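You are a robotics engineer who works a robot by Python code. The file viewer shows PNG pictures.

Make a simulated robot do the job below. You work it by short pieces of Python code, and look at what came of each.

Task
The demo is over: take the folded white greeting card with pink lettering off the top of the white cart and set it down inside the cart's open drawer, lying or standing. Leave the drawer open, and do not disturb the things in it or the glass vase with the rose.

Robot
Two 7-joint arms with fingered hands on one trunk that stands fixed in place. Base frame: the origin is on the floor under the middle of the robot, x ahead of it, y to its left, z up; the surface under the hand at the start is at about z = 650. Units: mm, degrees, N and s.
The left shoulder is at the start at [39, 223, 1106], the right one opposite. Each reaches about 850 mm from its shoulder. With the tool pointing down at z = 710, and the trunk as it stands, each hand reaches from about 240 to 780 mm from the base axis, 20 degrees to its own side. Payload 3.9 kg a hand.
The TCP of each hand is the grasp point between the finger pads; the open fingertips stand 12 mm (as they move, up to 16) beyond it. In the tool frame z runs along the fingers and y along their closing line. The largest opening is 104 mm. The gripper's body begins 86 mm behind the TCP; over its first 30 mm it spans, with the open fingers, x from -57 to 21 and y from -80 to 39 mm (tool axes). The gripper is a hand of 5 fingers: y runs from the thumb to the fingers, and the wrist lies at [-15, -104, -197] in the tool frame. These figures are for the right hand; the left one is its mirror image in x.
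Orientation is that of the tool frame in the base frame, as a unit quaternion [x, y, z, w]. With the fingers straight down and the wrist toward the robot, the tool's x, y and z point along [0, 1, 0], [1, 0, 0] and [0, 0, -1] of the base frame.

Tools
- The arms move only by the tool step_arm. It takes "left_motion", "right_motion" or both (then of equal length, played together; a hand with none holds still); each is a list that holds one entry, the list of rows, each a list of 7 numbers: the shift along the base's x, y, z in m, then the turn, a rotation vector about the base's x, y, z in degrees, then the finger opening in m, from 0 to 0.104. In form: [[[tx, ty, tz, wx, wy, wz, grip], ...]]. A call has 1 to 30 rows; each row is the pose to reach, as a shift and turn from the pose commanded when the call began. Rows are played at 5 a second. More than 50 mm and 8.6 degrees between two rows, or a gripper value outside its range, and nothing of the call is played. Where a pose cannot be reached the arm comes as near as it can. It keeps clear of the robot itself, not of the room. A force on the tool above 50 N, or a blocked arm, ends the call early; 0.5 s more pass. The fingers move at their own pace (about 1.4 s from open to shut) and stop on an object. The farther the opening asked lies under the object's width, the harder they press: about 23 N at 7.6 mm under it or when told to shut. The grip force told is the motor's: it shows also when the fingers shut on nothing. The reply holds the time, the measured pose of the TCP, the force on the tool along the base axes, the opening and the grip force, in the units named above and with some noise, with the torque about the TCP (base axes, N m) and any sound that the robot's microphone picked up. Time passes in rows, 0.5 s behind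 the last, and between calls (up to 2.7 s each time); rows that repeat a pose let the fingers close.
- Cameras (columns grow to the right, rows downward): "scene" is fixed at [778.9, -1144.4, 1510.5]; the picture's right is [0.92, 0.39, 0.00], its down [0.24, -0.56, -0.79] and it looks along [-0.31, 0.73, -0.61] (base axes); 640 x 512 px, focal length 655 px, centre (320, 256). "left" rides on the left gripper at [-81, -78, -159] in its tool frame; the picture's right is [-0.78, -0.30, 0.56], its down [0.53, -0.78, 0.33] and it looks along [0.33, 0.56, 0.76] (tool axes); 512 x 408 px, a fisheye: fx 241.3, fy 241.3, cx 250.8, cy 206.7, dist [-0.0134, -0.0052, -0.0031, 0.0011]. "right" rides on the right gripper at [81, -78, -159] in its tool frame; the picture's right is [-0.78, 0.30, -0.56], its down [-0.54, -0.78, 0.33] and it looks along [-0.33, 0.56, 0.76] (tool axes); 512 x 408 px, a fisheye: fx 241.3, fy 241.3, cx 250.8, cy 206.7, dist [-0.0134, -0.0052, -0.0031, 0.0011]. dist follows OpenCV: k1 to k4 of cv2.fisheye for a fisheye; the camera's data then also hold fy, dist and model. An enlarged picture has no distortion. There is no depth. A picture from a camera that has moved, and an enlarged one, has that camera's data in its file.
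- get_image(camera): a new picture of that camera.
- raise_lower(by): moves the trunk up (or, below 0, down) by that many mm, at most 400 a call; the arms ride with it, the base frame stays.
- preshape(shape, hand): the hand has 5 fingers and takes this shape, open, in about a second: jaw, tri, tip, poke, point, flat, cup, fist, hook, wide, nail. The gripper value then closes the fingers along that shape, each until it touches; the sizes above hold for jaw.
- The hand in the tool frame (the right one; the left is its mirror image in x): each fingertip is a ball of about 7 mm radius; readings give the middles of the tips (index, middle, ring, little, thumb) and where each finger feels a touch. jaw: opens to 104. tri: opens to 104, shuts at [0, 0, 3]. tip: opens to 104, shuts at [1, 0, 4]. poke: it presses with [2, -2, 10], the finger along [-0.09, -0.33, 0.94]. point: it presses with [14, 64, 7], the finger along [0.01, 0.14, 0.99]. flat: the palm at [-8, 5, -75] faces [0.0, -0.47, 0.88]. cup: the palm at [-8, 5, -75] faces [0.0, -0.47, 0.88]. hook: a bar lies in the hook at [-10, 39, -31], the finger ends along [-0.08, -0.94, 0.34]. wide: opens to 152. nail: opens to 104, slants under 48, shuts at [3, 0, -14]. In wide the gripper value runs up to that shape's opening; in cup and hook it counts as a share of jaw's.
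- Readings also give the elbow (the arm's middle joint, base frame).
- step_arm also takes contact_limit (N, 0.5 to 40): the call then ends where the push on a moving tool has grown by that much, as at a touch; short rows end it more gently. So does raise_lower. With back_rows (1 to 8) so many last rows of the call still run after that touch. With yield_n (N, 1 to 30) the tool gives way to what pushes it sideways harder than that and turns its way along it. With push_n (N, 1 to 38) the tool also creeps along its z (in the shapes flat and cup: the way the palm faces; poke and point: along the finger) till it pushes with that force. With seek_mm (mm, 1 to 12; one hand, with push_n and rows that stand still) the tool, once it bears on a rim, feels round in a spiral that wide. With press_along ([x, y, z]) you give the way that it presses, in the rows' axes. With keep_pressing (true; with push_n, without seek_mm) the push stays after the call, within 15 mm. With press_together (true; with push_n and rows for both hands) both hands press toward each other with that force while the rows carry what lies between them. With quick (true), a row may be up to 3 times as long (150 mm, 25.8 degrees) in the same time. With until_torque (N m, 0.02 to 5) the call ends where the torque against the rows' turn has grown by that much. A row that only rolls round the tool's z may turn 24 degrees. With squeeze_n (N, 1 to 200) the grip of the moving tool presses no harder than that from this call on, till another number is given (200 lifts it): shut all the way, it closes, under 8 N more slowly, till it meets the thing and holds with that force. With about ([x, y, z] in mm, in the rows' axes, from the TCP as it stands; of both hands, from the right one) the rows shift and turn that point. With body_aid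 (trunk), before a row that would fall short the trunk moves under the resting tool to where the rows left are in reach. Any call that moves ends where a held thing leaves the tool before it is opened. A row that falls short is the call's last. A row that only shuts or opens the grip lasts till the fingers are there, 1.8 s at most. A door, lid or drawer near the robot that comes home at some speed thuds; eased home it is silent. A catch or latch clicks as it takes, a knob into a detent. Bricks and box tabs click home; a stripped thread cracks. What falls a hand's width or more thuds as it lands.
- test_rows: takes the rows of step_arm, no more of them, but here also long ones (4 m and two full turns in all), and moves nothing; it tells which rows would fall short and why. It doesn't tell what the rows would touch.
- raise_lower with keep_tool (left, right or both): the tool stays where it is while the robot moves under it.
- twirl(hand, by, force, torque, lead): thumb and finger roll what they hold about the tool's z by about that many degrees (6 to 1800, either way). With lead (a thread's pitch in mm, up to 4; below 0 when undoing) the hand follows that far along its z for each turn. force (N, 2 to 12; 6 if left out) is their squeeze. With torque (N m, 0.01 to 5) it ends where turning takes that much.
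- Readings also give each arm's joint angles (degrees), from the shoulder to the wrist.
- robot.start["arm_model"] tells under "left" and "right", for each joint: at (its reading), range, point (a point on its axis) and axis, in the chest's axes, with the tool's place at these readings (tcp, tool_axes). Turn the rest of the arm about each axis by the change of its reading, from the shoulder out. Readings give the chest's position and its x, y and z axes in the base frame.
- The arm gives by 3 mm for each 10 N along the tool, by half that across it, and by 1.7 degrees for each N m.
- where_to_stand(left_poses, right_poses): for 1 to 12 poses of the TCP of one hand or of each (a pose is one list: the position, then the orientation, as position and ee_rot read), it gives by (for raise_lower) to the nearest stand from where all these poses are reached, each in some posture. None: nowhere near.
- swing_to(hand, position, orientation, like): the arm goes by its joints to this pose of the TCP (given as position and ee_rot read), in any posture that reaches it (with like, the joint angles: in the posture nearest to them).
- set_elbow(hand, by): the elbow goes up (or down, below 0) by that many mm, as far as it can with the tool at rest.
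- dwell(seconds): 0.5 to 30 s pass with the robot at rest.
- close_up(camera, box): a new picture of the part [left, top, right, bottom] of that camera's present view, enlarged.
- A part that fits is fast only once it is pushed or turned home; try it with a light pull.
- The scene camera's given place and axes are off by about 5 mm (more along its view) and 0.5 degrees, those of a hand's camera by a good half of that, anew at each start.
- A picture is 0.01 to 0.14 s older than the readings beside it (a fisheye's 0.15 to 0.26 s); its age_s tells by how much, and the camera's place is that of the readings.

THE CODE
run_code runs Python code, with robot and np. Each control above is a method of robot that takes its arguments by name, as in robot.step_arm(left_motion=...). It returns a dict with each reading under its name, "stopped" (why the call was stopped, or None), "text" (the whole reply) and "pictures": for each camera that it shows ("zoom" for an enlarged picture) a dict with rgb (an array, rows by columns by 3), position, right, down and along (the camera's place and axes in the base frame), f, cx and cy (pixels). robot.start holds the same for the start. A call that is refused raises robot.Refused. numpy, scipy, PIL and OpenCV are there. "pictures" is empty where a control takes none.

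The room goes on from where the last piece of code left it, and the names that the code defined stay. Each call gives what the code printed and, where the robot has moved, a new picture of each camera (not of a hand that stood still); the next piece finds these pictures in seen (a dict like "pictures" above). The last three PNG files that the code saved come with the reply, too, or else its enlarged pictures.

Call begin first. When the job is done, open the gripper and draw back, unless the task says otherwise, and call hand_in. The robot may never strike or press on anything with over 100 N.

Request:
begin()

```text
The code runs in /workdir/runs/start0.
time: 0.0
left_position: [364.4, -53.7, 1064.7]
left_ee_rot: [0.707, 0.708, 0.001, 0.0]
left_ft_force: [0.5, 0.2, 0.1]
left_moment: [-0.03, 0.01, 0.0]
left_opening: 103.4
left_grasp_force: 0.0
left_shape: jaw
left_fingertips: [[-6.1, 58.4, 3.0], [11.3, 59.5, 3.8], [27.7, 60.0, 0.2], [42.9, 56.7, -19.3], [0.3, -59.4, 1.8]]
left_joint angles: [127.4, 10.1, -86.8, 114.4, -93.9, 94.2, -75.9]
left_elbow: [313.0, 260.4, 1274.4]
right_position: [270.3, -422.4, 1151.3]
right_ee_rot: [0.708, 0.707, 0.0, -0.001]
right_ft_force: [-0.2, -0.8, -0.2]
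right_moment: [-0.02, 0.0, 0.02]
right_opening: 103.5
right_grasp_force: 0.1
right_shape: jaw
right_fingertips: [[7.0, 58.8, 3.1], [-10.7, 58.8, 3.6], [-27.9, 59.2, 0.0], [-43.0, 57.1, -19.0], [0.3, -58.2, 1.6]]
right_joint angles: [79.3, 105.0, -21.3, 120.8, 108.7, -97.4, 24.6]
right_elbow: [-31.7, -543.1, 1144.9]
trunk travel left (down, up): [-225.0, 166.0]
chest position: [-0.6, -1.9, 1109.3]
chest axes: [[0.995, 0.0006, -0.1], [-0.0004, 1.0, 0.0022], [0.1, -0.0021, 0.995]]
at 0 s; pictures: scene, right, left
```

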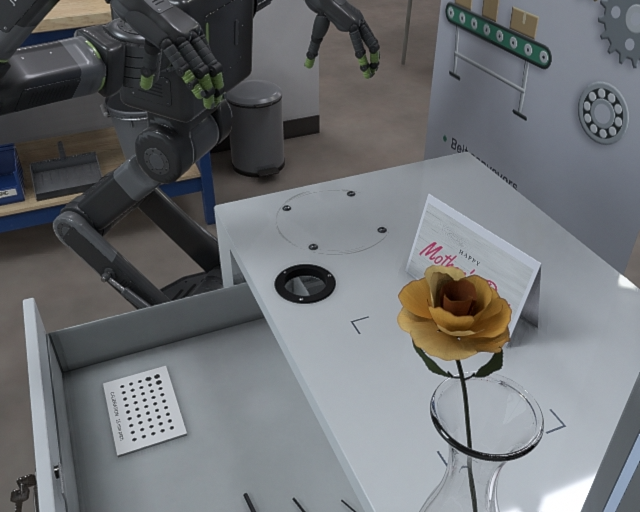

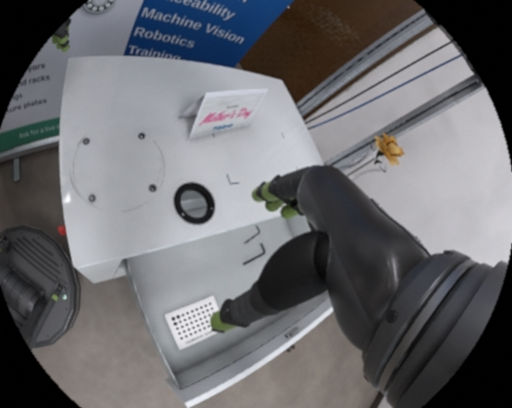

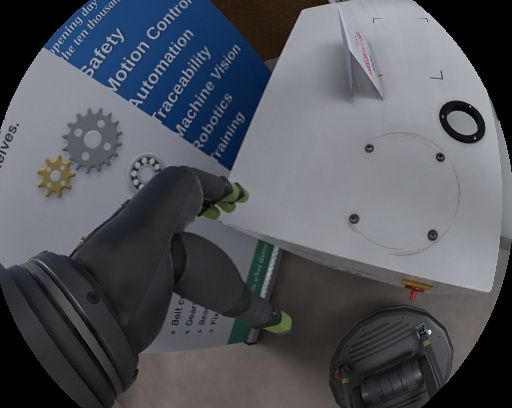

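```python
from PIL import Image
import cv2, json
print(robot.start.keys())
for k,p in robot.start['pictures'].items():
    print(k,{a:b for a,b in p.items() if a!='rgb'})
print(robot.start['arm_model'])
P0=robot.start['pictures']
def save(p,name,s=1):
    im=Image.fromarray(np.asarray(p['rgb']).astype(np.uint8))
    if s!=1: im=im.resize((int(im.width*s),int(im.height*s)),Image.BICUBIC)
    im.save(name)
save(P0['scene'],'a.png',2);save(P0['right'],'b.png',2.5);save(P0['left'],'c.png',2.5)
```

```text
dict_keys(['stopped', 'text', 'time', 'left_position', 'left_ee_rot', 'left_ft_force', 'left_moment', 'left_opening', 'left_grasp_force', 'left_shape', 'left_fingertips', 'left_joint angles', 'left_elbow', 'right_position', 'right_ee_rot', 'right_ft_force', 'right_moment', 'right_opening', 'right_grasp_force', 'right_shape', 'right_fingertips', 'right_joint angles', 'right_elbow', 'trunk travel left (down, up)', 'chest position', 'chest axes', 'pictures', 'arm_model'])
scene {'position': array([  778.9, -1144.4,  1510.5]), 'right': array([0.9225, 0.3859, 0.    ]), 'down': array([ 0.2351, -0.5619, -0.7931]), 'along': array([-0.3061,  0.7317, -0.6091]), 'f': 655.4, 'cx': 320.0, 'cy': 256.0, 'age_s': 0.043}
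right {'position': array([ 191.4, -340.9, 1310.1]), 'right': array([ 0.2968, -0.7763,  0.5561]), 'down': array([-0.7759, -0.5355, -0.3334]), 'along': array([ 0.5566, -0.3325, -0.7613]), 'f': 241.3, 'cx': 250.8, 'cy': 206.7, 'fy': 241.3, 'dist': array([-0.0134, -0.0052, -0.0031,  0.0011]), 'model': 'fisheye', 'age_s': 0.221}
left {'position': array([ 287. , -134.2, 1224.2]), 'right': array([-0.2952, -0.7761, -0.5573]), 'down': array([-0.7769,  0.5345, -0.3328]), 'along': array([ 0.5561,  0.3346, -0.7607]), 'f': 241.3, 'cx': 250.8, 'cy': 206.7, 'fy': 241.3, 'dist': array([-0.0134, -0.0052, -0.0031,  0.0011]), 'model': 'fisheye', 'age_s': 0.214}
{'left': {'at': [127.4, 10.13, -86.81, 114.42, -93.89, 94.18, -75.94], 'range': [[-66.0, 170.0], [-23.0, 147.0], [-147.0, 147.0], [2.0, 144.0], [-164.0, 164.0], [-115.0, 115.0], [-172.0, 172.0]], 'point': [[40.1, 155.9, 0.3], [40.1, 225.4, 0.1], [117.0, 242.8, 58.8], [298.5, 263.7, 198.9], [291.6, 165.2, 200.6], [244.8, -33.8, 178.4], [282.2, -34.0, 138.1]], 'axis': [[-0.0002, -1.0, 0.0021], [-0.6072, 0.0018, 0.7945], [-0.7822, -0.1769, -0.5974], [0.6141, -0.0566, -0.7872], [0.2274, 0.9678, 0.1078], [0.7124, -0.2408, 0.6592], [-0.6787, 0.0024, 0.7344]], 'slides': [False, False, False, False, False, False, False], 'tcp': [368.5, -49.4, -7.3], 'tool_axes': [[0.0, 1.0, -0.0032], [0.995, 0.0003, 0.1001], [0.1001, -0.0032, -0.995]]}, 'right': {'at': [79.32, 105.0, -21.33, 120.77, 108.67, -97.38, 24.56], 'range': [[-66.0, 170.0], [-23.0, 147.0], [-147.0, 147.0], [2.0, 144.0], [-164.0, 164.0], [-115.0, 115.0], [-172.0, 172.0]], 'point': [[40.0, -151.2, 0.9], [40.0, -220.7, 1.1], [15.0, -315.6, 6.0], [-33.0, -538.9, 34.5], [23.6, -516.3, 112.3], [141.9, -431.0, 257.3], [179.2, -431.2, 216.9]], 'axis': [[-0.0002, -1.0, 0.0021], [-0.1854, -0.0021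, -0.9827], [-0.2545, -0.9658, 0.0501], [-0.8167, 0.2423, 0.5237], [0.5752, 0.4147, 0.7051], [0.3053, -0.9085, 0.2853], [0.6787, -0.0025, -0.7344]], 'slides': [False, False, False, False, False, False, False], 'tcp': [265.5, -416.7, 71.4], 'tool_axes': [[-0.0001, 1.0, -0.0035], [0.995, 0.0004, 0.1], [0.1, -0.0035, -0.995]]}}
at 0 s; pictures: a.png, b.png, c.png
```

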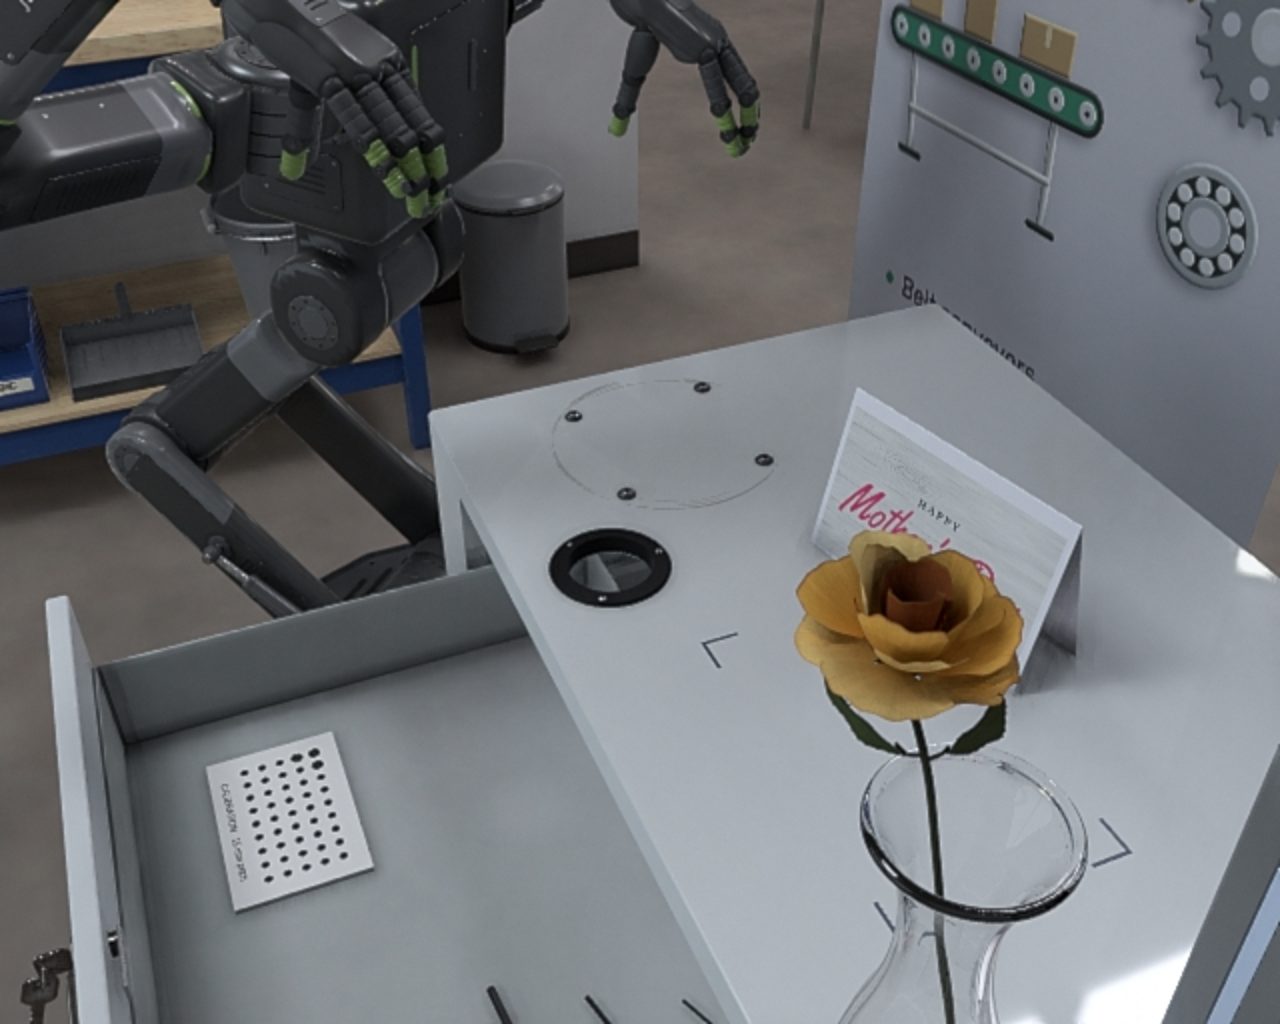

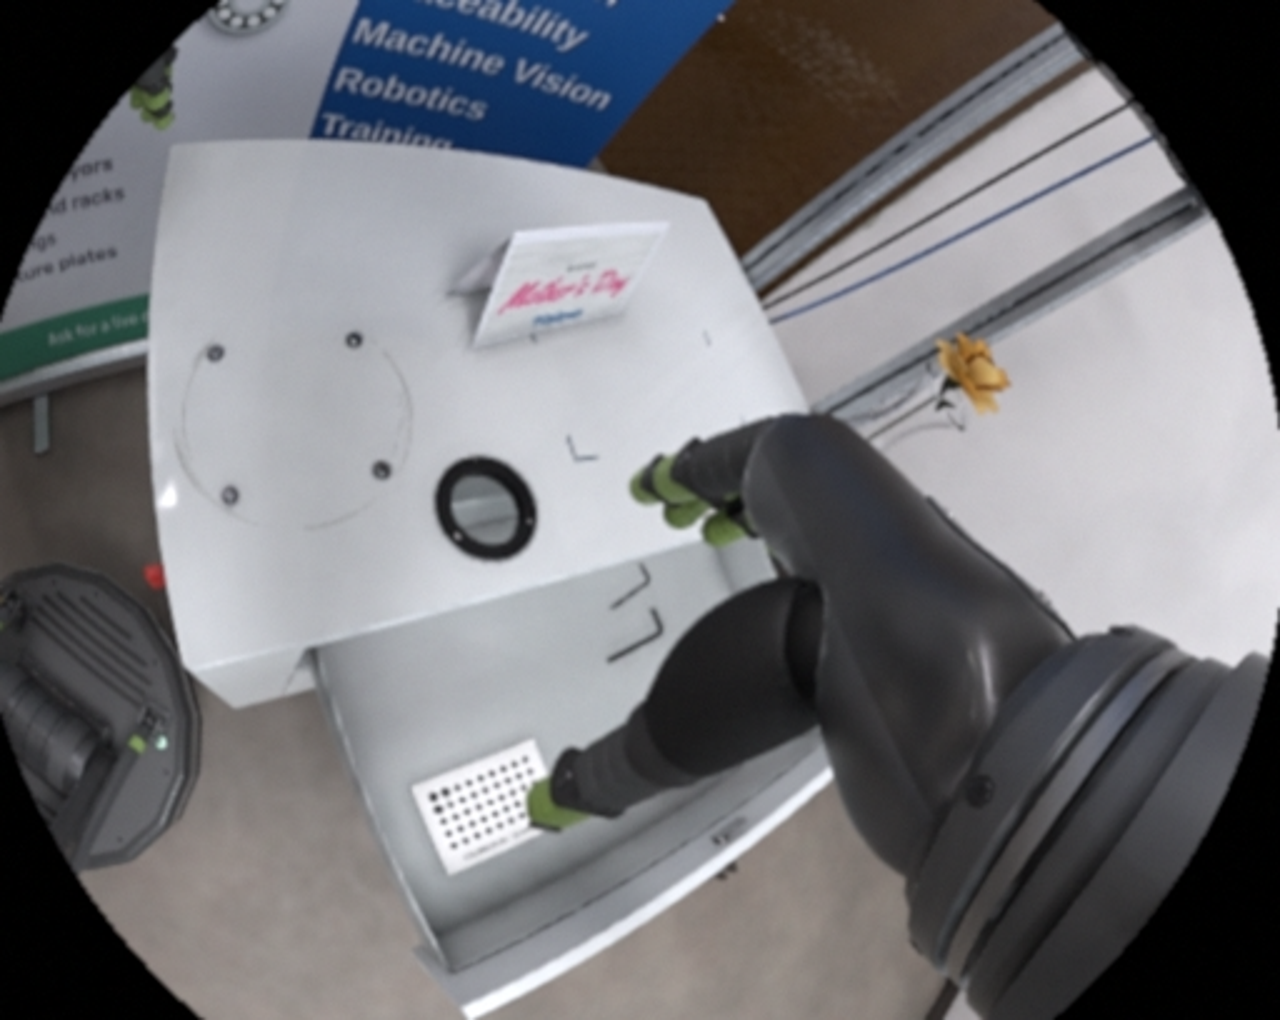

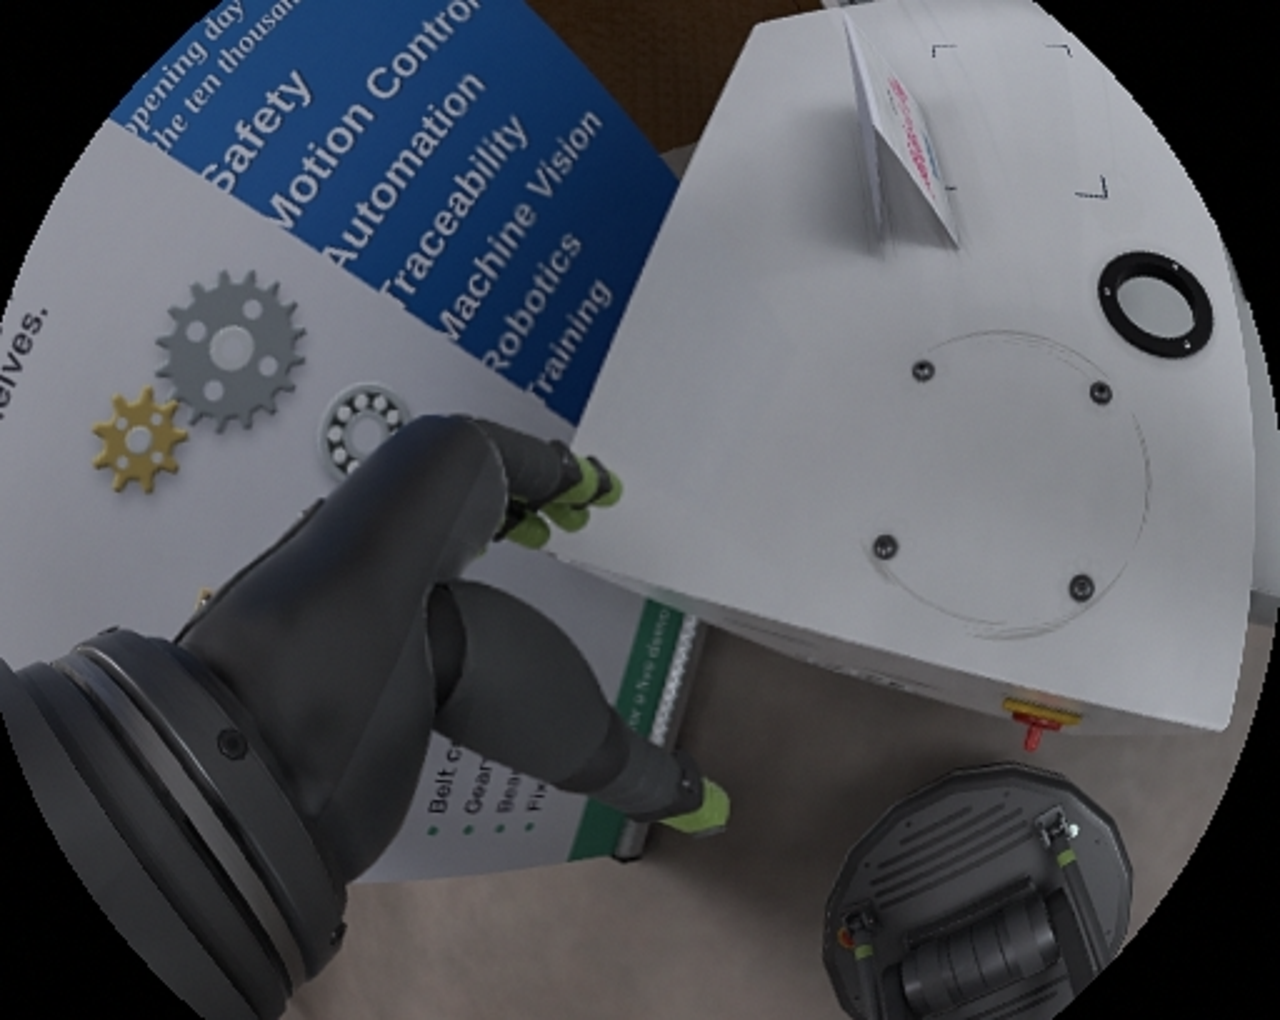

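```python
from scipy.spatial.transform import Rotation as Rot
def ray(p,u,v):
    fy=p.get('fy',p['f'])
    x=(u-p['cx'])/p['f']; y=(v-p['cy'])/fy
    if p.get('model')=='fisheye':
        td=np.hypot(x,y); k=p['dist']; t=td
        for _ in range(30):
            t=td/(1+k[0]*t**2+k[1]*t**4+k[2]*t**6+k[3]*t**8)
        s=np.sin(t)/max(td,1e-9); d=np.array([x*s,y*s,np.cos(t)])
    else: d=np.array([x,y,1.])
    d=d[0]*np.array(p['right'])+d[1]*np.array(p['down'])+d[2]*np.array(p['along'])
    return np.array(p['position'],float), d/np.linalg.norm(d)
def proj(p,X):
    d=np.array(X,float)-p['position']; c=np.array([d@p['right'],d@p['down'],d@p['along']])
    fy=p.get('fy',p['f'])
    if p.get('model')=='fisheye':
        r=np.hypot(c[0],c[1]); t=np.arctan2(r,c[2]); k=p['dist']
        td=t*(1+k[0]*t**2+k[1]*t**4+k[2]*t**6+k[3]*t**8)
        return np.array([p['cx']+p['f']*td*c[0]/r,p['cy']+fy*td*c[1]/r])
    return np.array([p['cx']+p['f']*c[0]/c[2],p['cy']+fy*c[1]/c[2]])
def tri(*rs):
    A=np.zeros((3,3));b=np.zeros(3)
    for o,d in rs:
        M=np.eye(3)-np.outer(d,d);A+=M;b+=M@o
    X=np.linalg.solve(A,b)
    return X.round(1),[round(float(np.linalg.norm(np.cross(X-o,d))),1) for o,d in rs]
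def onz(r,z):
    o,d=r; return (o+d*(z-o[2])/d[2]).round(1)
S=lambda u,v:ray(P0['scene'],u/2-.25,v/2-.25)
Rr=lambda u,v:ray(P0['right'],u/2.5-.3,v/2.5-.3)
L=lambda u,v:ray(P0['left'],u/2.5-.3,v/2.5-.3)
print('screw1',tri(S(702,387),Rr(215,353),L(885,547)))
print('screw2',tri(S(573,416),Rr(230,495),L(1081,588)))
print('screw3',tri(S(626,494),Rr(381,470),L(1101,392)))
print('screw4',tri(S(764,460),Rr(353,340),L(923,371)))
print('card top near',tri(S(859,388),Rr(514,232),L(875,125)))
print('card top far',tri(S(1082,526),Rr(669,223),L(843,12)))
print('card front bottom near',tri(S(811,541),Rr(474,345),L(959,247)))
print('cart corner',tri(S(431,412),Rr(188,667),L(1227,727)))
print('cart corner2',tri(S(932,305),Rr(172,145)))
print('calib',tri(S(332,732),Rr(412,785)),tri(S(206,767),Rr(449,874)),tri(S(374,868),Rr(533,740)))
print('drawer front',tri(S(48,600),Rr(468,1015)))
print('drawer inner corner',tri(S(98,667),Rr(452,972)),tri(S(128,744),Rr(440,935)))
print('rose',tri(S(915,595),Rr(978,368)))
```

```text
screw1 (array([ 424.5, -131.6,  843.8]), [6.0, 3.8, 2.7])
screw2 (array([ 331. , -226.3,  842.9]), [4.3, 4.0, 1.4])
screw3 (array([ 425.1, -320.7,  845. ]), [4.5, 4.0, 2.8])
screw4 (array([ 518.1, -225.7,  845.3]), [6.1, 3.5, 3.5])
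card top near (array([ 607.7, -293.8,  982.4]), [6.2, 3.5, 3.5])
card top far (array([ 787.8, -404.8,  982.8]), [5.4, 2.2, 3.3])
card front bottom near (array([ 591.5, -323.2,  849.5]), [7.4, 4.6, 3.2])
cart corner (array([ 201.4, -269.9,  841.1]), [2.4, 4.3, 3.2])
cart corner2 (array([589.4, 122.4, 843.6]), [8.4, 8.4])
calib (array([ 217.1, -507. ,  646.8]), [1.7, 1.7]) (array([ 138.9, -584. ,  646.6]), [1.0, 1.0]) (array([ 328.6, -619.3,  646.6]), [0.3, 0.3])
drawer front (array([  24.2, -589.4,  803.6]), [0.4, 0.4])
drawer inner corner (array([  49.1, -587.9,  736.8]), [2.4, 2.4]) (array([  66.9, -595.6,  656.9]), [0.4, 0.4])
rose (array([ 725.7, -723.7, 1153.7]), [0.1, 0.1])
at 0 s; pictures: none, as the robot has not moved
```

```python
Z={}
Z['l_card']=robot.close_up(camera='left',box=[300,0,420,120])['pictures']['zoom']
Z['r_card']=robot.close_up(camera='right',box=[170,60,290,160])['pictures']['zoom']
Z['r_dr']=robot.close_up(camera='right',box=[110,190,350,408])['pictures']['zoom']
for k in Z: print(k,Z[k]['rgb'].shape,{a:b for a,b in Z[k].items() if a!='rgb'})
```

```text
l_card (512, 512, 3) {'position': array([ 287. , -134.2, 1224.2]), 'right': array([-0.2952, -0.7761, -0.5573]), 'down': array([-0.7769,  0.5345, -0.3328]), 'along': array([ 0.5561,  0.3346, -0.7607]), 'f': 265.6, 'cx': -57.7, 'cy': 569.4, 'age_s': 0.214}
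r_card (512, 512, 3) {'position': array([ 191.4, -340.9, 1310.1]), 'right': array([ 0.2968, -0.7763,  0.5561]), 'down': array([-0.7759, -0.5355, -0.3334]), 'along': array([ 0.5566, -0.3325, -0.7613]), 'f': 859.3, 'cx': 348.9, 'cy': 657.2, 'age_s': 0.221}
r_dr (512, 512, 3) {'position': array([ 191.4, -340.9, 1310.1]), 'right': array([ 0.2968, -0.7763,  0.5561]), 'down': array([-0.7759, -0.5355, -0.3334]), 'along': array([ 0.5566, -0.3325, -0.7613]), 'f': 321.0, 'cx': 314.7, 'cy': 43.4, 'age_s': 0.221}
at 0 s; pictures: 002_zoom.png, 003_zoom.png, 004_zoom.png
```

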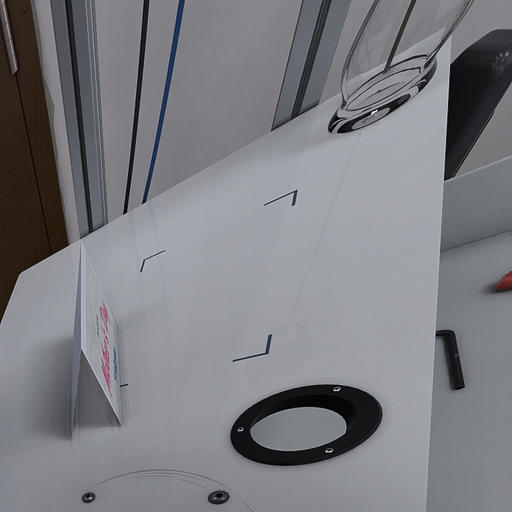

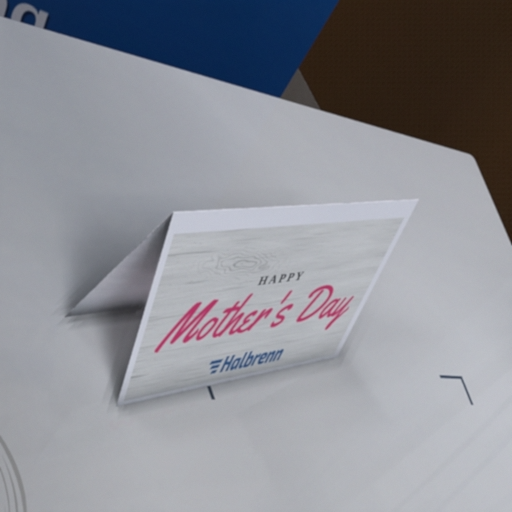

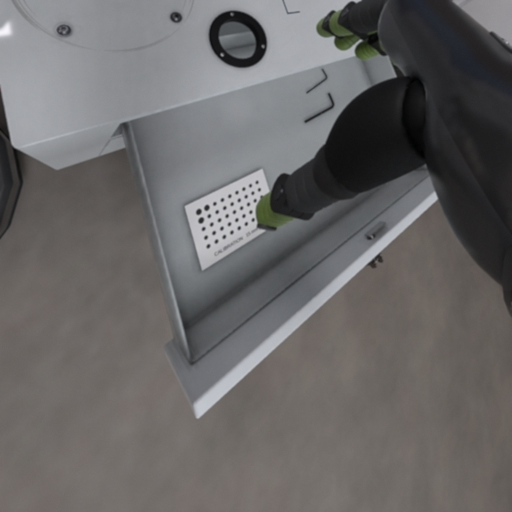

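```python
U=np.array([1,-1,0])/2**.5; V=np.array([1,1,0])/2**.5
def uv(X): X=np.array(X); return np.array([X@U,X@V,X[2]]).round(1)
def xy(u,v,z): return u*U+v*V+np.array([0,0,z])
lc=lambda u,v:ray(Z['l_card'],u,v); rc=lambda u,v:ray(Z['r_card'],u,v); rd=lambda u,v:ray(Z['r_dr'],u,v)
for n,a,b in [('top near',(81,346),(174,211)),('top far',(81,241),(419,199)),('front near',(124,426),(119,404)),('back near',(72,437),(67,316)),('mark',(165,250),(440,376))]:
    X,e=tri(lc(*a),rc(*b)); print(n,X,e,uv(X))
print('front far',onz(rc(337,357),844), 'front near',onz(rc(119,404),844),onz(lc(124,426),844),'back near',onz(rc(67,316),844),onz(lc(72,437),844))
print('vase base',onz(lc(382,97),850),uv(onz(lc(382,97),850)))
print('cart edge',[uv(onz(S(*q),844)) for q in [(433,412),(540,620),(745,1020)]],[uv(onz(lc(*q),844)) for q in [(428,510),(445,180),(452,40)]])
def topdown(p,z,u0=200,u1=1400,v0=-500,v1=700,res=1.25):
    us=np.arange(u0,u1,res); vs=np.arange(v1,v0,-res)
    uu,vv=np.meshgrid(us,vs)
    X=uu[...,None]*U+vv[...,None]*V+np.array([0,0,z])
    d=X-p['position']; c=np.stack([d@p['right'],d@p['down'],d@p['along']],-1)
    if p.get('model')=='fisheye':
        r=np.hypot(c[...,0],c[...,1]); t=np.arctan2(r,c[...,2]); k=p['dist']
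        td=t*(1+k[0]*t**2+k[1]*t**4+k[2]*t**6+k[3]*t**8)
        mx=p['cx']+p['f']*td*c[...,0]/r; my=p['cy']+p['fy']*td*c[...,1]/r
        mx[t>1.4]=-1
    else:
        mx=p['cx']+p['f']*c[...,0]/c[...,2]; my=p['cy']+p['f']*c[...,1]/c[...,2]; mx[c[...,2]<=0]=-1
    im=cv2.remap(np.asarray(p['rgb']).astype(np.uint8),mx.astype(np.float32),my.astype(np.float32),cv2.INTER_CUBIC)
    for u in range(int(np.ceil(u0/100))*100,u1,100):
        x=int((u-u0)/res); cv2.line(im,(x,0),(x,im.shape[0]),(255,255,0),1); cv2.putText(im,str(u),(x+2,12),0,.4,(255,0,0),1)
    for v in range(int(np.ceil(v0/100))*100,v1,100):
        y=int((v1-v)/res); cv2.line(im,(0,y),(im.shape[1],y),(255,255,0),1); cv2.putText(im,str(v),(2,y-2),0,.4,(255,0,0),1)
    return im
Image.fromarray(topdown(P0['right'],844)).save('a.png')
Image.fromarray(topdown(P0['right'],646,v1=200)).save('b.png')
Image.fromarray(topdown(P0['scene'],646,v1=200)).save('c.png')
```

```text
top near [ 607.8 -292.9  987.5] [1.7, 1.7] [636.9 222.7 987.5]
top far [ 795.8 -407.7  984.1] [0.9, 0.9] [851.  274.4 984.1]
front near [ 587.7 -322.2  852.2] [1.3, 1.3] [643.4 187.7 852.2]
back near [ 623.  -265.4  856.7] [2.0, 2.0] [628.2 252.9 856.7]
mark [ 767.3 -504.8  904.3] [0.0, 0.0] [899.5 185.6 904.3]
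front far [ 779.7 -437.1  844. ] front near [ 596.6 -322.   844. ] [ 592.7 -325.8  844. ] back near [ 632.2 -263.5  844. ] [ 637.5 -270.5  844. ]
vase base [ 783.9 -786.   850. ] [1110.1   -1.5  850. ]
cart edge [array([342.4, -49.1, 844. ]), array([651.4, -49.8, 844. ]), array([1006.8,  -51. ,  844. ])] [array([517.7, -51.8, 844. ]), array([916.3, -50.3, 844. ]), array([1163.8,  -49.1,  844. ])]
at 0 s; pictures: a.png, b.png, c.png
```

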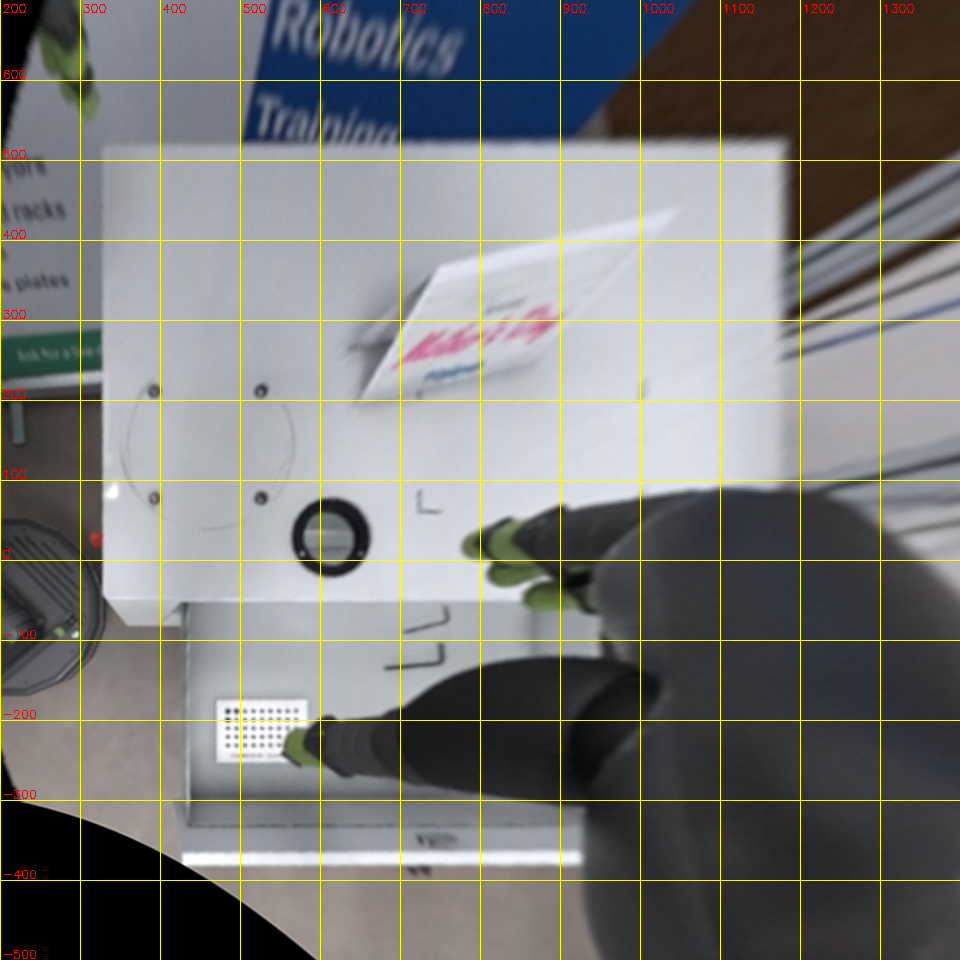

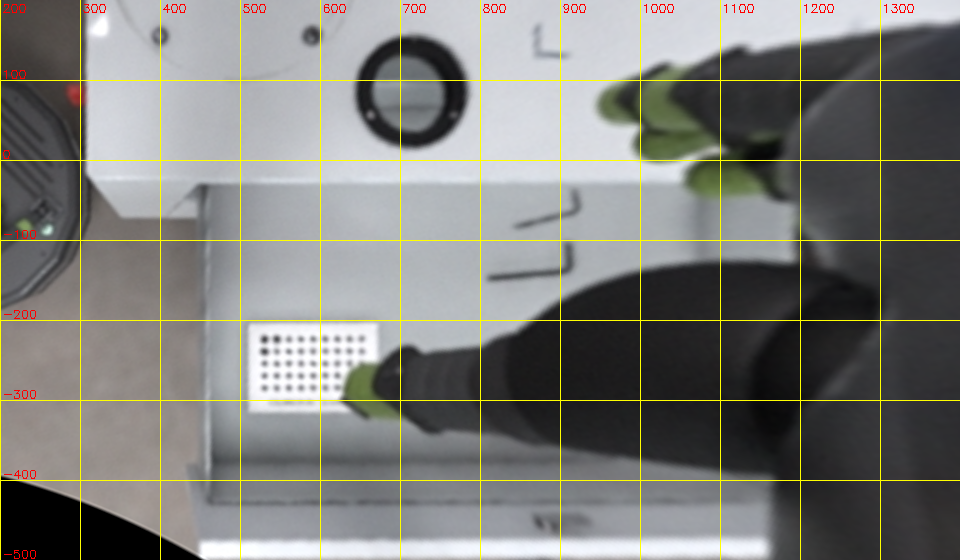

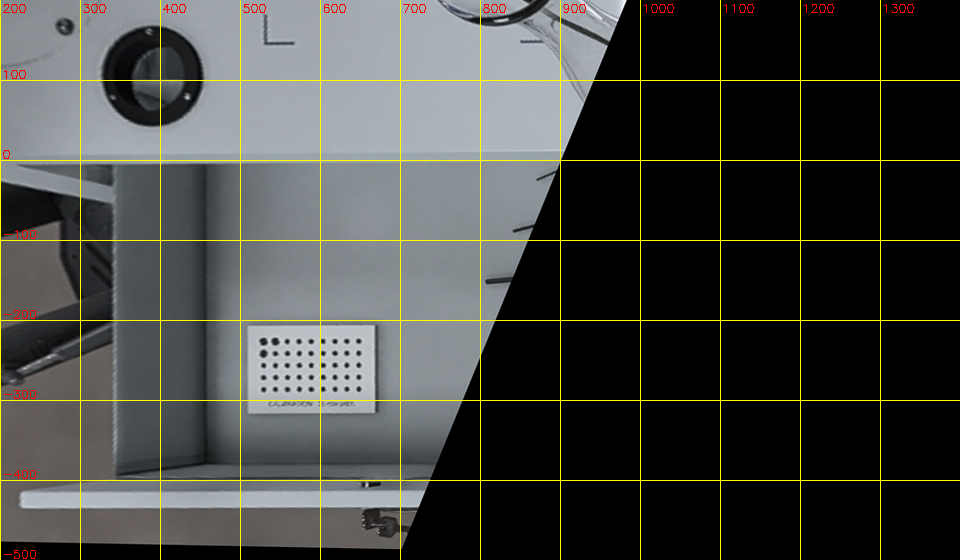

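```python
def frame(yaw,tilt_y=0,tilt_x=0):
    # yaw: direction of tool y (thumb->fingers) in the base; tilt about tool y, then tool x
    y=np.array([np.cos(np.radians(yaw)),np.sin(np.radians(yaw)),0]); z=np.array([0,0,-1.]); x=np.cross(y,z)
    return Rot.from_matrix(np.stack([x,y,z],1))*Rot.from_euler('y',tilt_y,degrees=True)*Rot.from_euler('x',tilt_x,degrees=True)
st=robot.start
def pose(h='right'): return np.array(st[h+'_position'],float),Rot.from_quat(st[h+'_ee_rot'])
def row(p,R,g,h='right'):
    p0,R0=pose(h)
    return [*((np.array(p)-p0)/1000),*np.degrees((R*R0.inv()).as_rotvec()),g]
for name,p,R in [('grasp',[700,-350,958],frame(58.5)),('grasp t-20',[700,-350,958],frame(58.5,-20)),('grasp near',[670,-332,958],frame(58.5,-10)),('above',[700,-350,1040],frame(58.5,-20)),
   ('place a',xy(640,-140,760),frame(45)),('place a t',xy(640,-140,760),frame(45,-20)),('place b',xy(740,-220,760),frame(-45)),('place b t',xy(740,-220,760),frame(-45,-20))]:
    print(name,np.round(p),R.as_matrix()[:,2].round(2))
    print('  ',robot.where_to_stand(right_poses=[[*map(float,p),*map(float,R.as_quat())]])['text'])
    print('  ',robot.test_rows(right_motion=[[list(map(float,row(p,R,.08)))]])['text'])
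```

```text
grasp [ 700 -350  958] [ 0.  0. -1.]
   by: None
   right hand would fall short: row 1 (row 1: the arm is stretched; short by 29.0 mm and 4.0 degrees; no clear posture reaches the last pose from here; it does with the tool turned by [7.0, -29.0, 0.0] degrees about the base axes; with body_aid the robot looks for a place from which the rows are in reach)
right fingertips at the last pose, as now bent (base frame): [[725.0, -295.0, 956.0], [740.0, -303.0, 955.0], [755.0, -312.0, 959.0], [766.0, -322.0, 978.0], [669.0, -398.0, 957.0]]
grasp t-20 [ 700 -350  958] [ 0.29 -0.18 -0.94]
   by: -100.0
   every row is in reach
right fingertips at the last pose, as now bent (base frame): [[726.0, -296.0, 954.0], [741.0, -304.0, 959.0], [753.0, -311.0, 969.0], [759.0, -317.0, 992.0], [670.0, -399.0, 957.0]]
grasp near [ 670 -332  958] [ 0.15 -0.09 -0.98]
   by: -100.0
   every row is in reach
right fingertips at the last pose, as now bent (base frame): [[696.0, -278.0, 955.0], [711.0, -286.0, 957.0], [724.0, -294.0, 964.0], [733.0, -302.0, 985.0], [640.0, -381.0, 957.0]]
above [ 700 -350 1040] [ 0.29 -0.18 -0.94]
   by: None
   every row is in reach
right fingertips at the last pose, as now bent (base frame): [[726.0, -296.0, 1036.0], [741.0, -304.0, 1041.0], [753.0, -311.0, 1051.0], [759.0, -317.0, 1074.0], [670.0, -399.0, 1039.0]]
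place a [ 354. -552.  760.] [ 0.  0. -1.]
   by: 0.0
   every row is in reach
right fingertips at the last pose, as now bent (base frame): [[390.0, -504.0, 758.0], [403.0, -515.0, 757.0], [415.0, -527.0, 761.0], [424.0, -539.0, 780.0], [312.0, -591.0, 759.0]]
place a t [ 354. -552.  760.] [ 0.24 -0.24 -0.94]
   by: 0.0
   every row is in reach
right fingertips at the last pose, as now bent (base frame): [[391.0, -505.0, 756.0], [404.0, -516.0, 761.0], [414.0, -526.0, 771.0], [418.0, -533.0, 794.0], [312.0, -592.0, 759.0]]
place b [ 368. -679.  760.] [ 0.  0. -1.]
   by: 0.0
   every row is in reach
right fingertips at the last pose, as now bent (base frame): [[413.0, -713.0, 758.0], [402.0, -726.0, 757.0], [390.0, -738.0, 761.0], [378.0, -747.0, 780.0], [326.0, -635.0, 759.0]]
place b t [ 368. -679.  760.] [-0.24 -0.24 -0.94]
   by: 0.0
   every row is in reach
right fingertips at the last pose, as now bent (base frame): [[412.0, -714.0, 756.0], [401.0, -727.0, 761.0], [391.0, -737.0, 771.0], [384.0, -741.0, 794.0], [325.0, -636.0, 759.0]]
at 0 s; pictures: scene
```

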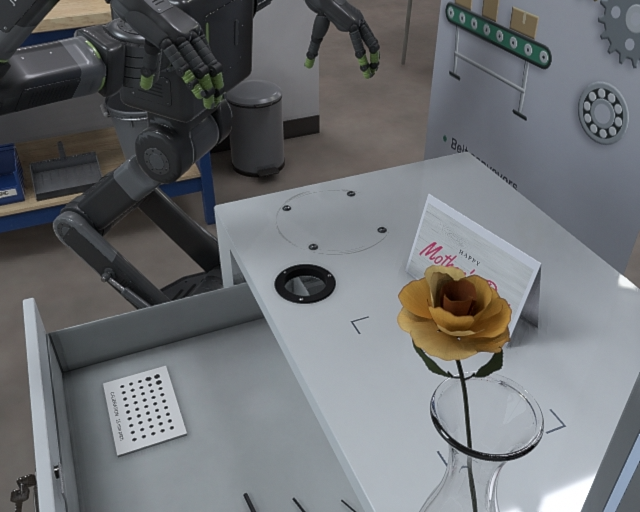

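```python
def upd(r):
    global st
    st=r; return r
def show(r,h='right'):
    print('stopped',r['stopped'],'| t',r['time'])
    for k in ['position','ee_rot','ft_force','moment','opening','grasp_force','joint angles','elbow']:
        print('  ',k,r.get(h+'_'+k))
def rows_to(p,R,g,h='right',step=25,ang=5,hold=0):
    r=np.array(row(p,R,g,h))
    n=int(max(1,np.ceil(np.linalg.norm(r[:3])*1000/step),np.ceil(np.linalg.norm(r[3:6])/ang)))
    rows=[[*map(float,r[:6]*i/n),g] for i in range(1,n+1)]
    return rows+[rows[-1]]*hold
def move(p,R,g,h='right',step=25,ang=5,hold=0,test=True,**kw):
    rows=rows_to(p,R,g,h,step,ang,hold)
    assert len(rows)<=30,len(rows)
    if test:
        t=robot.test_rows(**{h+'_motion':[rows]})['text']
        if 'every row is in reach' not in t:
            print(t); raise RuntimeError('short')
    r=upd(robot.step_arm(**{h+'_motion':[rows]},**kw)); show(r,h); return r
r=move([300,-600,1020],frame(45,-10),.08,hold=1)
p=r['pictures']['right']; P1=p
save(p,'a.png',2.5)
Image.fromarray(topdown(p,646,v1=200,res=1)).save('b.png')
```

```text
stopped None | t 3.5
   position [300.2, -596.1, 1022.0]
   ee_rot [0.38, 0.92, -0.034, 0.082]
   ft_force [0.1, -0.2, 0.2]
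   moment [-0.01, -0.04, 0.01]
   opening 80.7
   grasp_force 0.0
   joint angles [91.1, 109.1, -66.3, 88.9, 120.2, -84.0, -64.6]
   elbow [-50.8, -539.4, 1121.7]
Traceback (most recent call last):
  File "code6", line 23, in <module>
    p=r['pictures']['right']; P1=p
      ~~~~~~~~~~~~~^^^^^^^^^
KeyError: 'right'
at 4 s; pictures: scene, right
```

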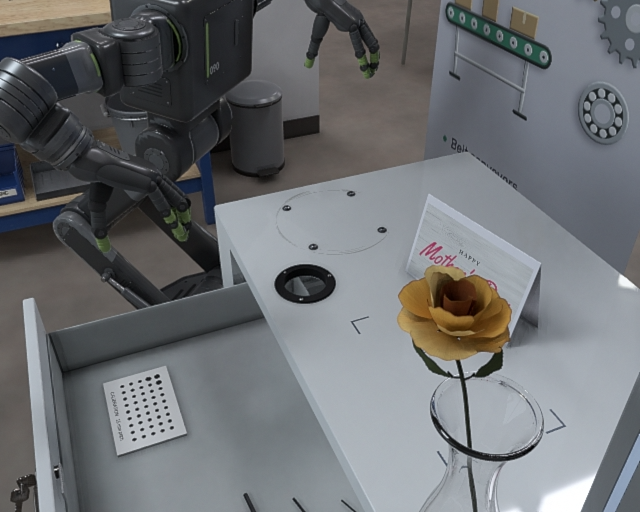

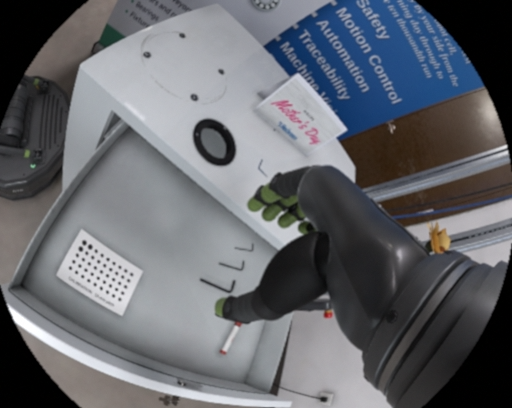

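```python
P1=seen['right']; 
Image.fromarray(topdown(P1,644,u0=350,u1=1200,v0=-480,v1=150,res=.8)).save('b.png')
Z['r2']=robot.close_up(camera='right',box=[245,60,355,170])['pictures']['zoom']
save(Z['r2'],'a.png',2)
Z['s1']=robot.close_up(camera='scene',box=[390,180,570,360])['pictures']['zoom']
save(Z['s1'],'c.png',2)
```

```text
at 4 s; pictures: b.png, a.png, c.png
```

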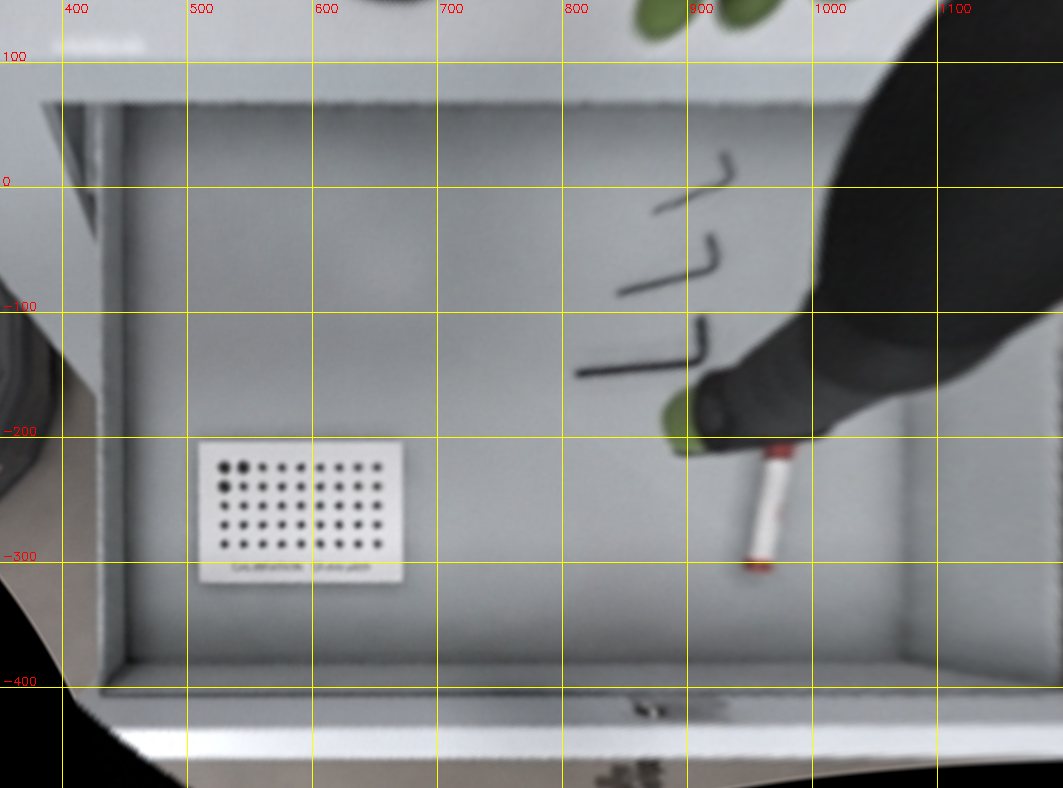

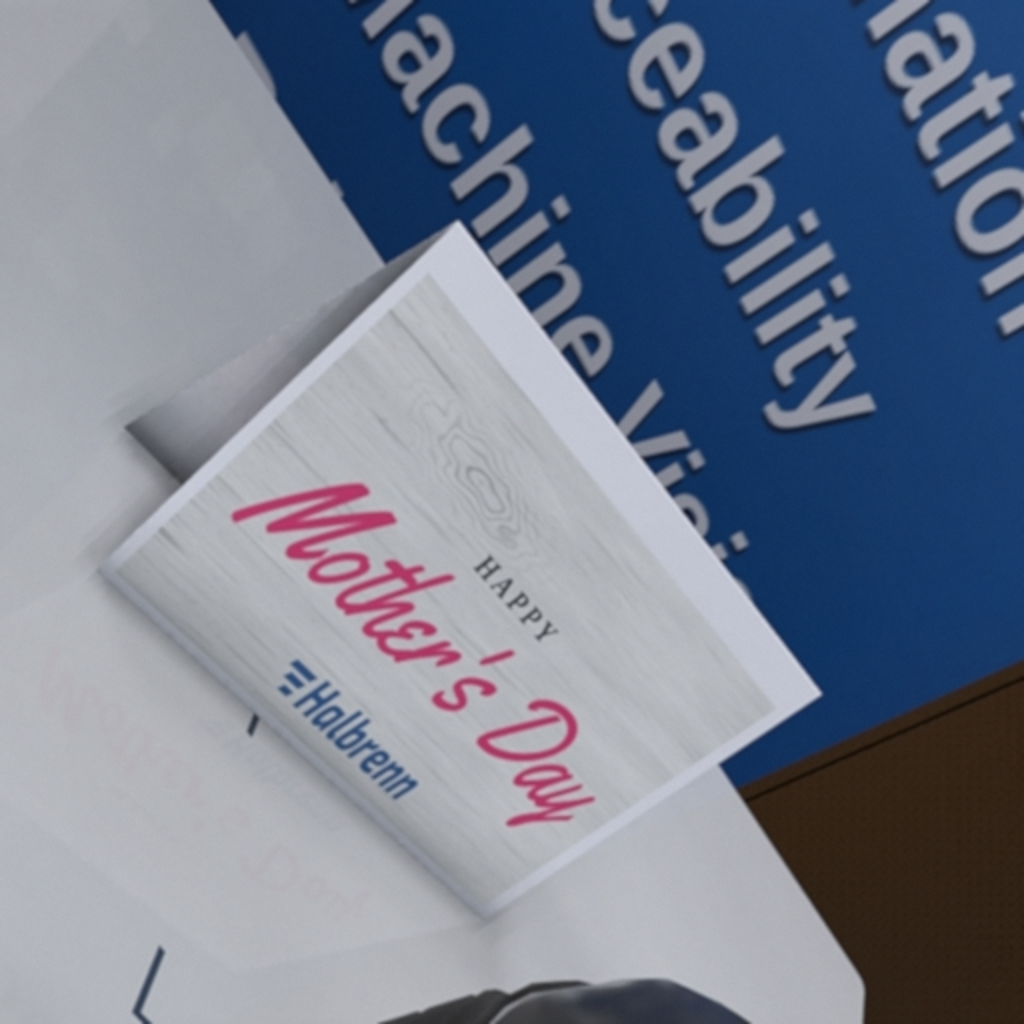

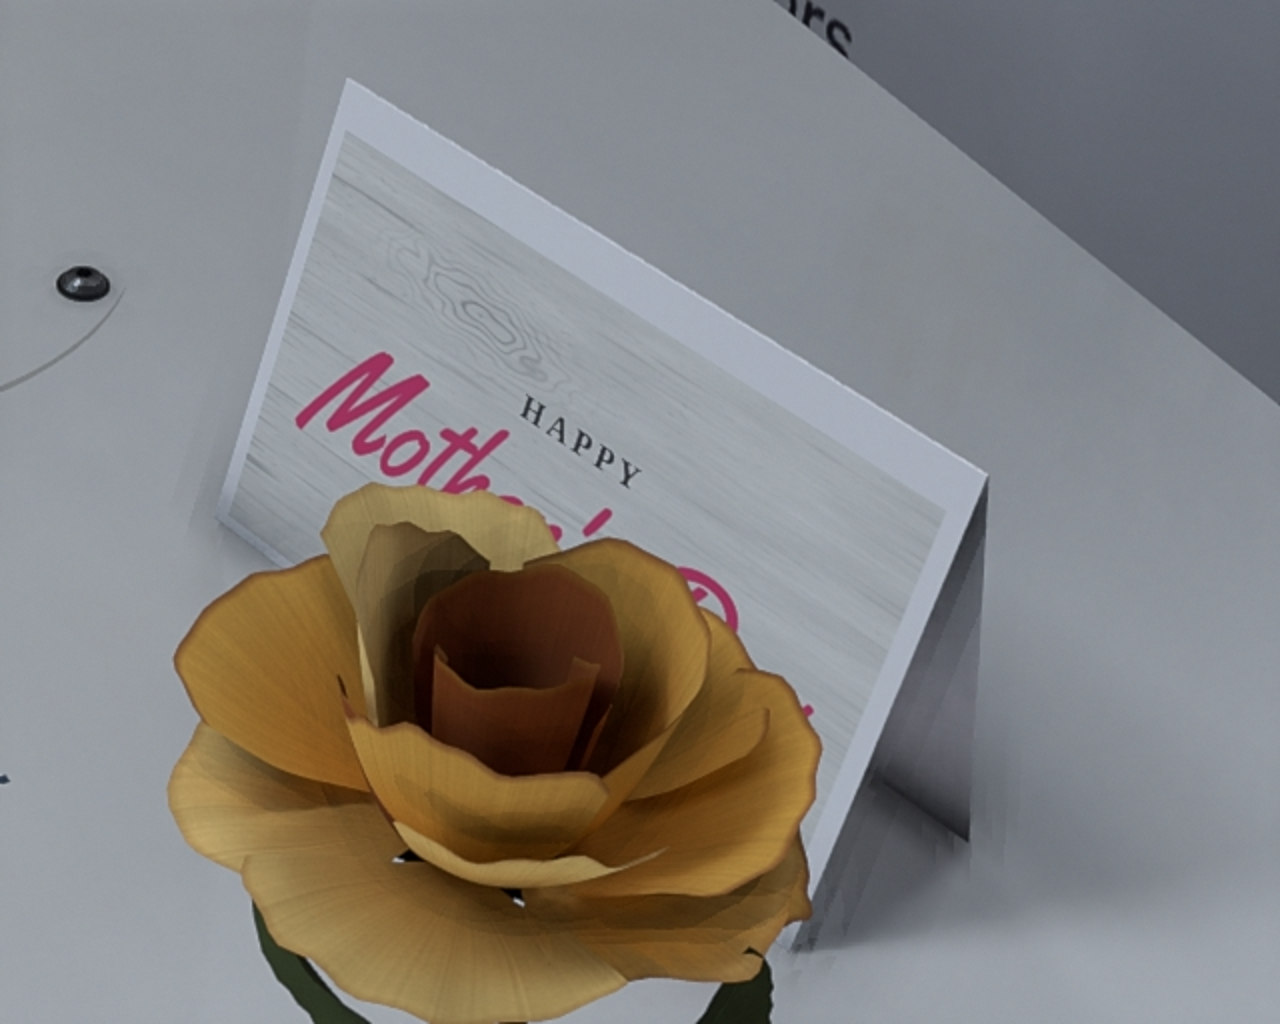

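```python
r2=lambda u,v:ray(Z['r2'],u/2-.25,v/2-.25); s1=lambda u,v:ray(Z['s1'],u/2-.25,v/2-.25)
print('top near',tri(lc(81,346),rc(174,211),r2(458,220),s1(348,77)),tri(rc(174,211),r2(458,220)),tri(lc(81,346),r2(458,220)))
print('top far',tri(lc(81,241),rc(419,199),r2(823,693),s1(989,475)),tri(rc(419,199),r2(823,693)),tri(lc(81,241),r2(823,693)))
print('front near',tri(lc(124,426),rc(119,404),r2(101,571),s1(216,519)))
print('back near',tri(lc(72,437),rc(67,316),r2(125,427)))
print('front far',tri(rc(337,357),r2(487,919),s1(793,950)))
print('back far',onz(s1(969,842),844))
R1=lambda u,v:ray(P1,u,v)
print('plate',tri(R1(81,229),Rr(412,785),S(332,732)),tri(R1(57,275),Rr(449,874),S(206,767)),tri(R1(143,270),Rr(533,740),S(374,868)))
r=upd(robot.preshape(shape='tri',hand='right')); show(r); print(r['right_fingertips'])
r=move([300,-600,1020],frame(45,-10),.06,hold=3);print(r['right_fingertips'])
```

```text
top near (array([ 607.3, -294.9,  984.6]), [4.5, 2.1, 1.5, 7.4]) (array([ 608.6, -293.1,  985.1]), [0.4, 0.4]) (array([ 609.9, -293.4,  986.4]), [1.4, 1.4])
top far (array([ 789.4, -408.2,  985.1]), [4.2, 1.5, 1.7, 6.4]) (array([ 792.8, -407.9,  985.2]), [0.6, 0.6]) (array([ 795.9, -407.4,  985. ]), [0.1, 0.1])
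front near (array([ 590. , -324.4,  847.9]), [0.5, 3.3, 2.7, 5.7])
back near (array([ 625.9, -265.7,  852.3]), [3.1, 1.5, 1.8])
front far (array([ 770.8, -437.8,  849.7]), [2.3, 1.9, 3.6])
back far [ 804.  -380.1  844. ]
plate (array([ 216.3, -506.1,  646.2]), [1.6, 2.3, 1.6]) (array([ 139.5, -584.1,  647. ]), [0.9, 0.9, 1.4]) (array([ 329.4, -618.4,  647.4]), [2.3, 0.8, 1.6])
stopped None | t 4.4
   position [300.3, -596.2, 1021.9]
   ee_rot [0.38, 0.92, -0.034, 0.082]
   ft_force [0.5, 0.3, -0.4]
   moment [-0.01, 0.01, -0.03]
   opening 99.1
   grasp_force 0.0
   joint angles [91.1, 109.1, -66.3, 88.9, 120.2, -84.0, -64.6]
   elbow [-50.8, -539.4, 1121.7]
[[9.2, 56.1, 3.0], [-8.7, 58.5, 4.6], [-25.0, -7.6, -49.9], [-36.3, -9.1, -57.3], [0.1, -59.0, 1.7]]
stopped None | t 5.8
   position [300.0, -600.8, 1021.1]
   ee_rot [0.38, 0.921, -0.03, 0.078]
   ft_force [-0.2, 0.4, -0.6]
   moment [-0.01, 0.01, 0.02]
   opening 63.3
   grasp_force 11.9
   joint angles [91.0, 108.7, -66.6, 87.6, 120.6, -84.5, -65.4]
   elbow [-47.9, -537.6, 1121.5]
[[8.8, 37.2, 3.2], [-9.5, 37.1, 3.5], [-23.9, -7.1, -55.3], [-35.9, -8.4, -62.5], [0.4, -40.0, 3.2]]
at 6 s; pictures: scene, right
```

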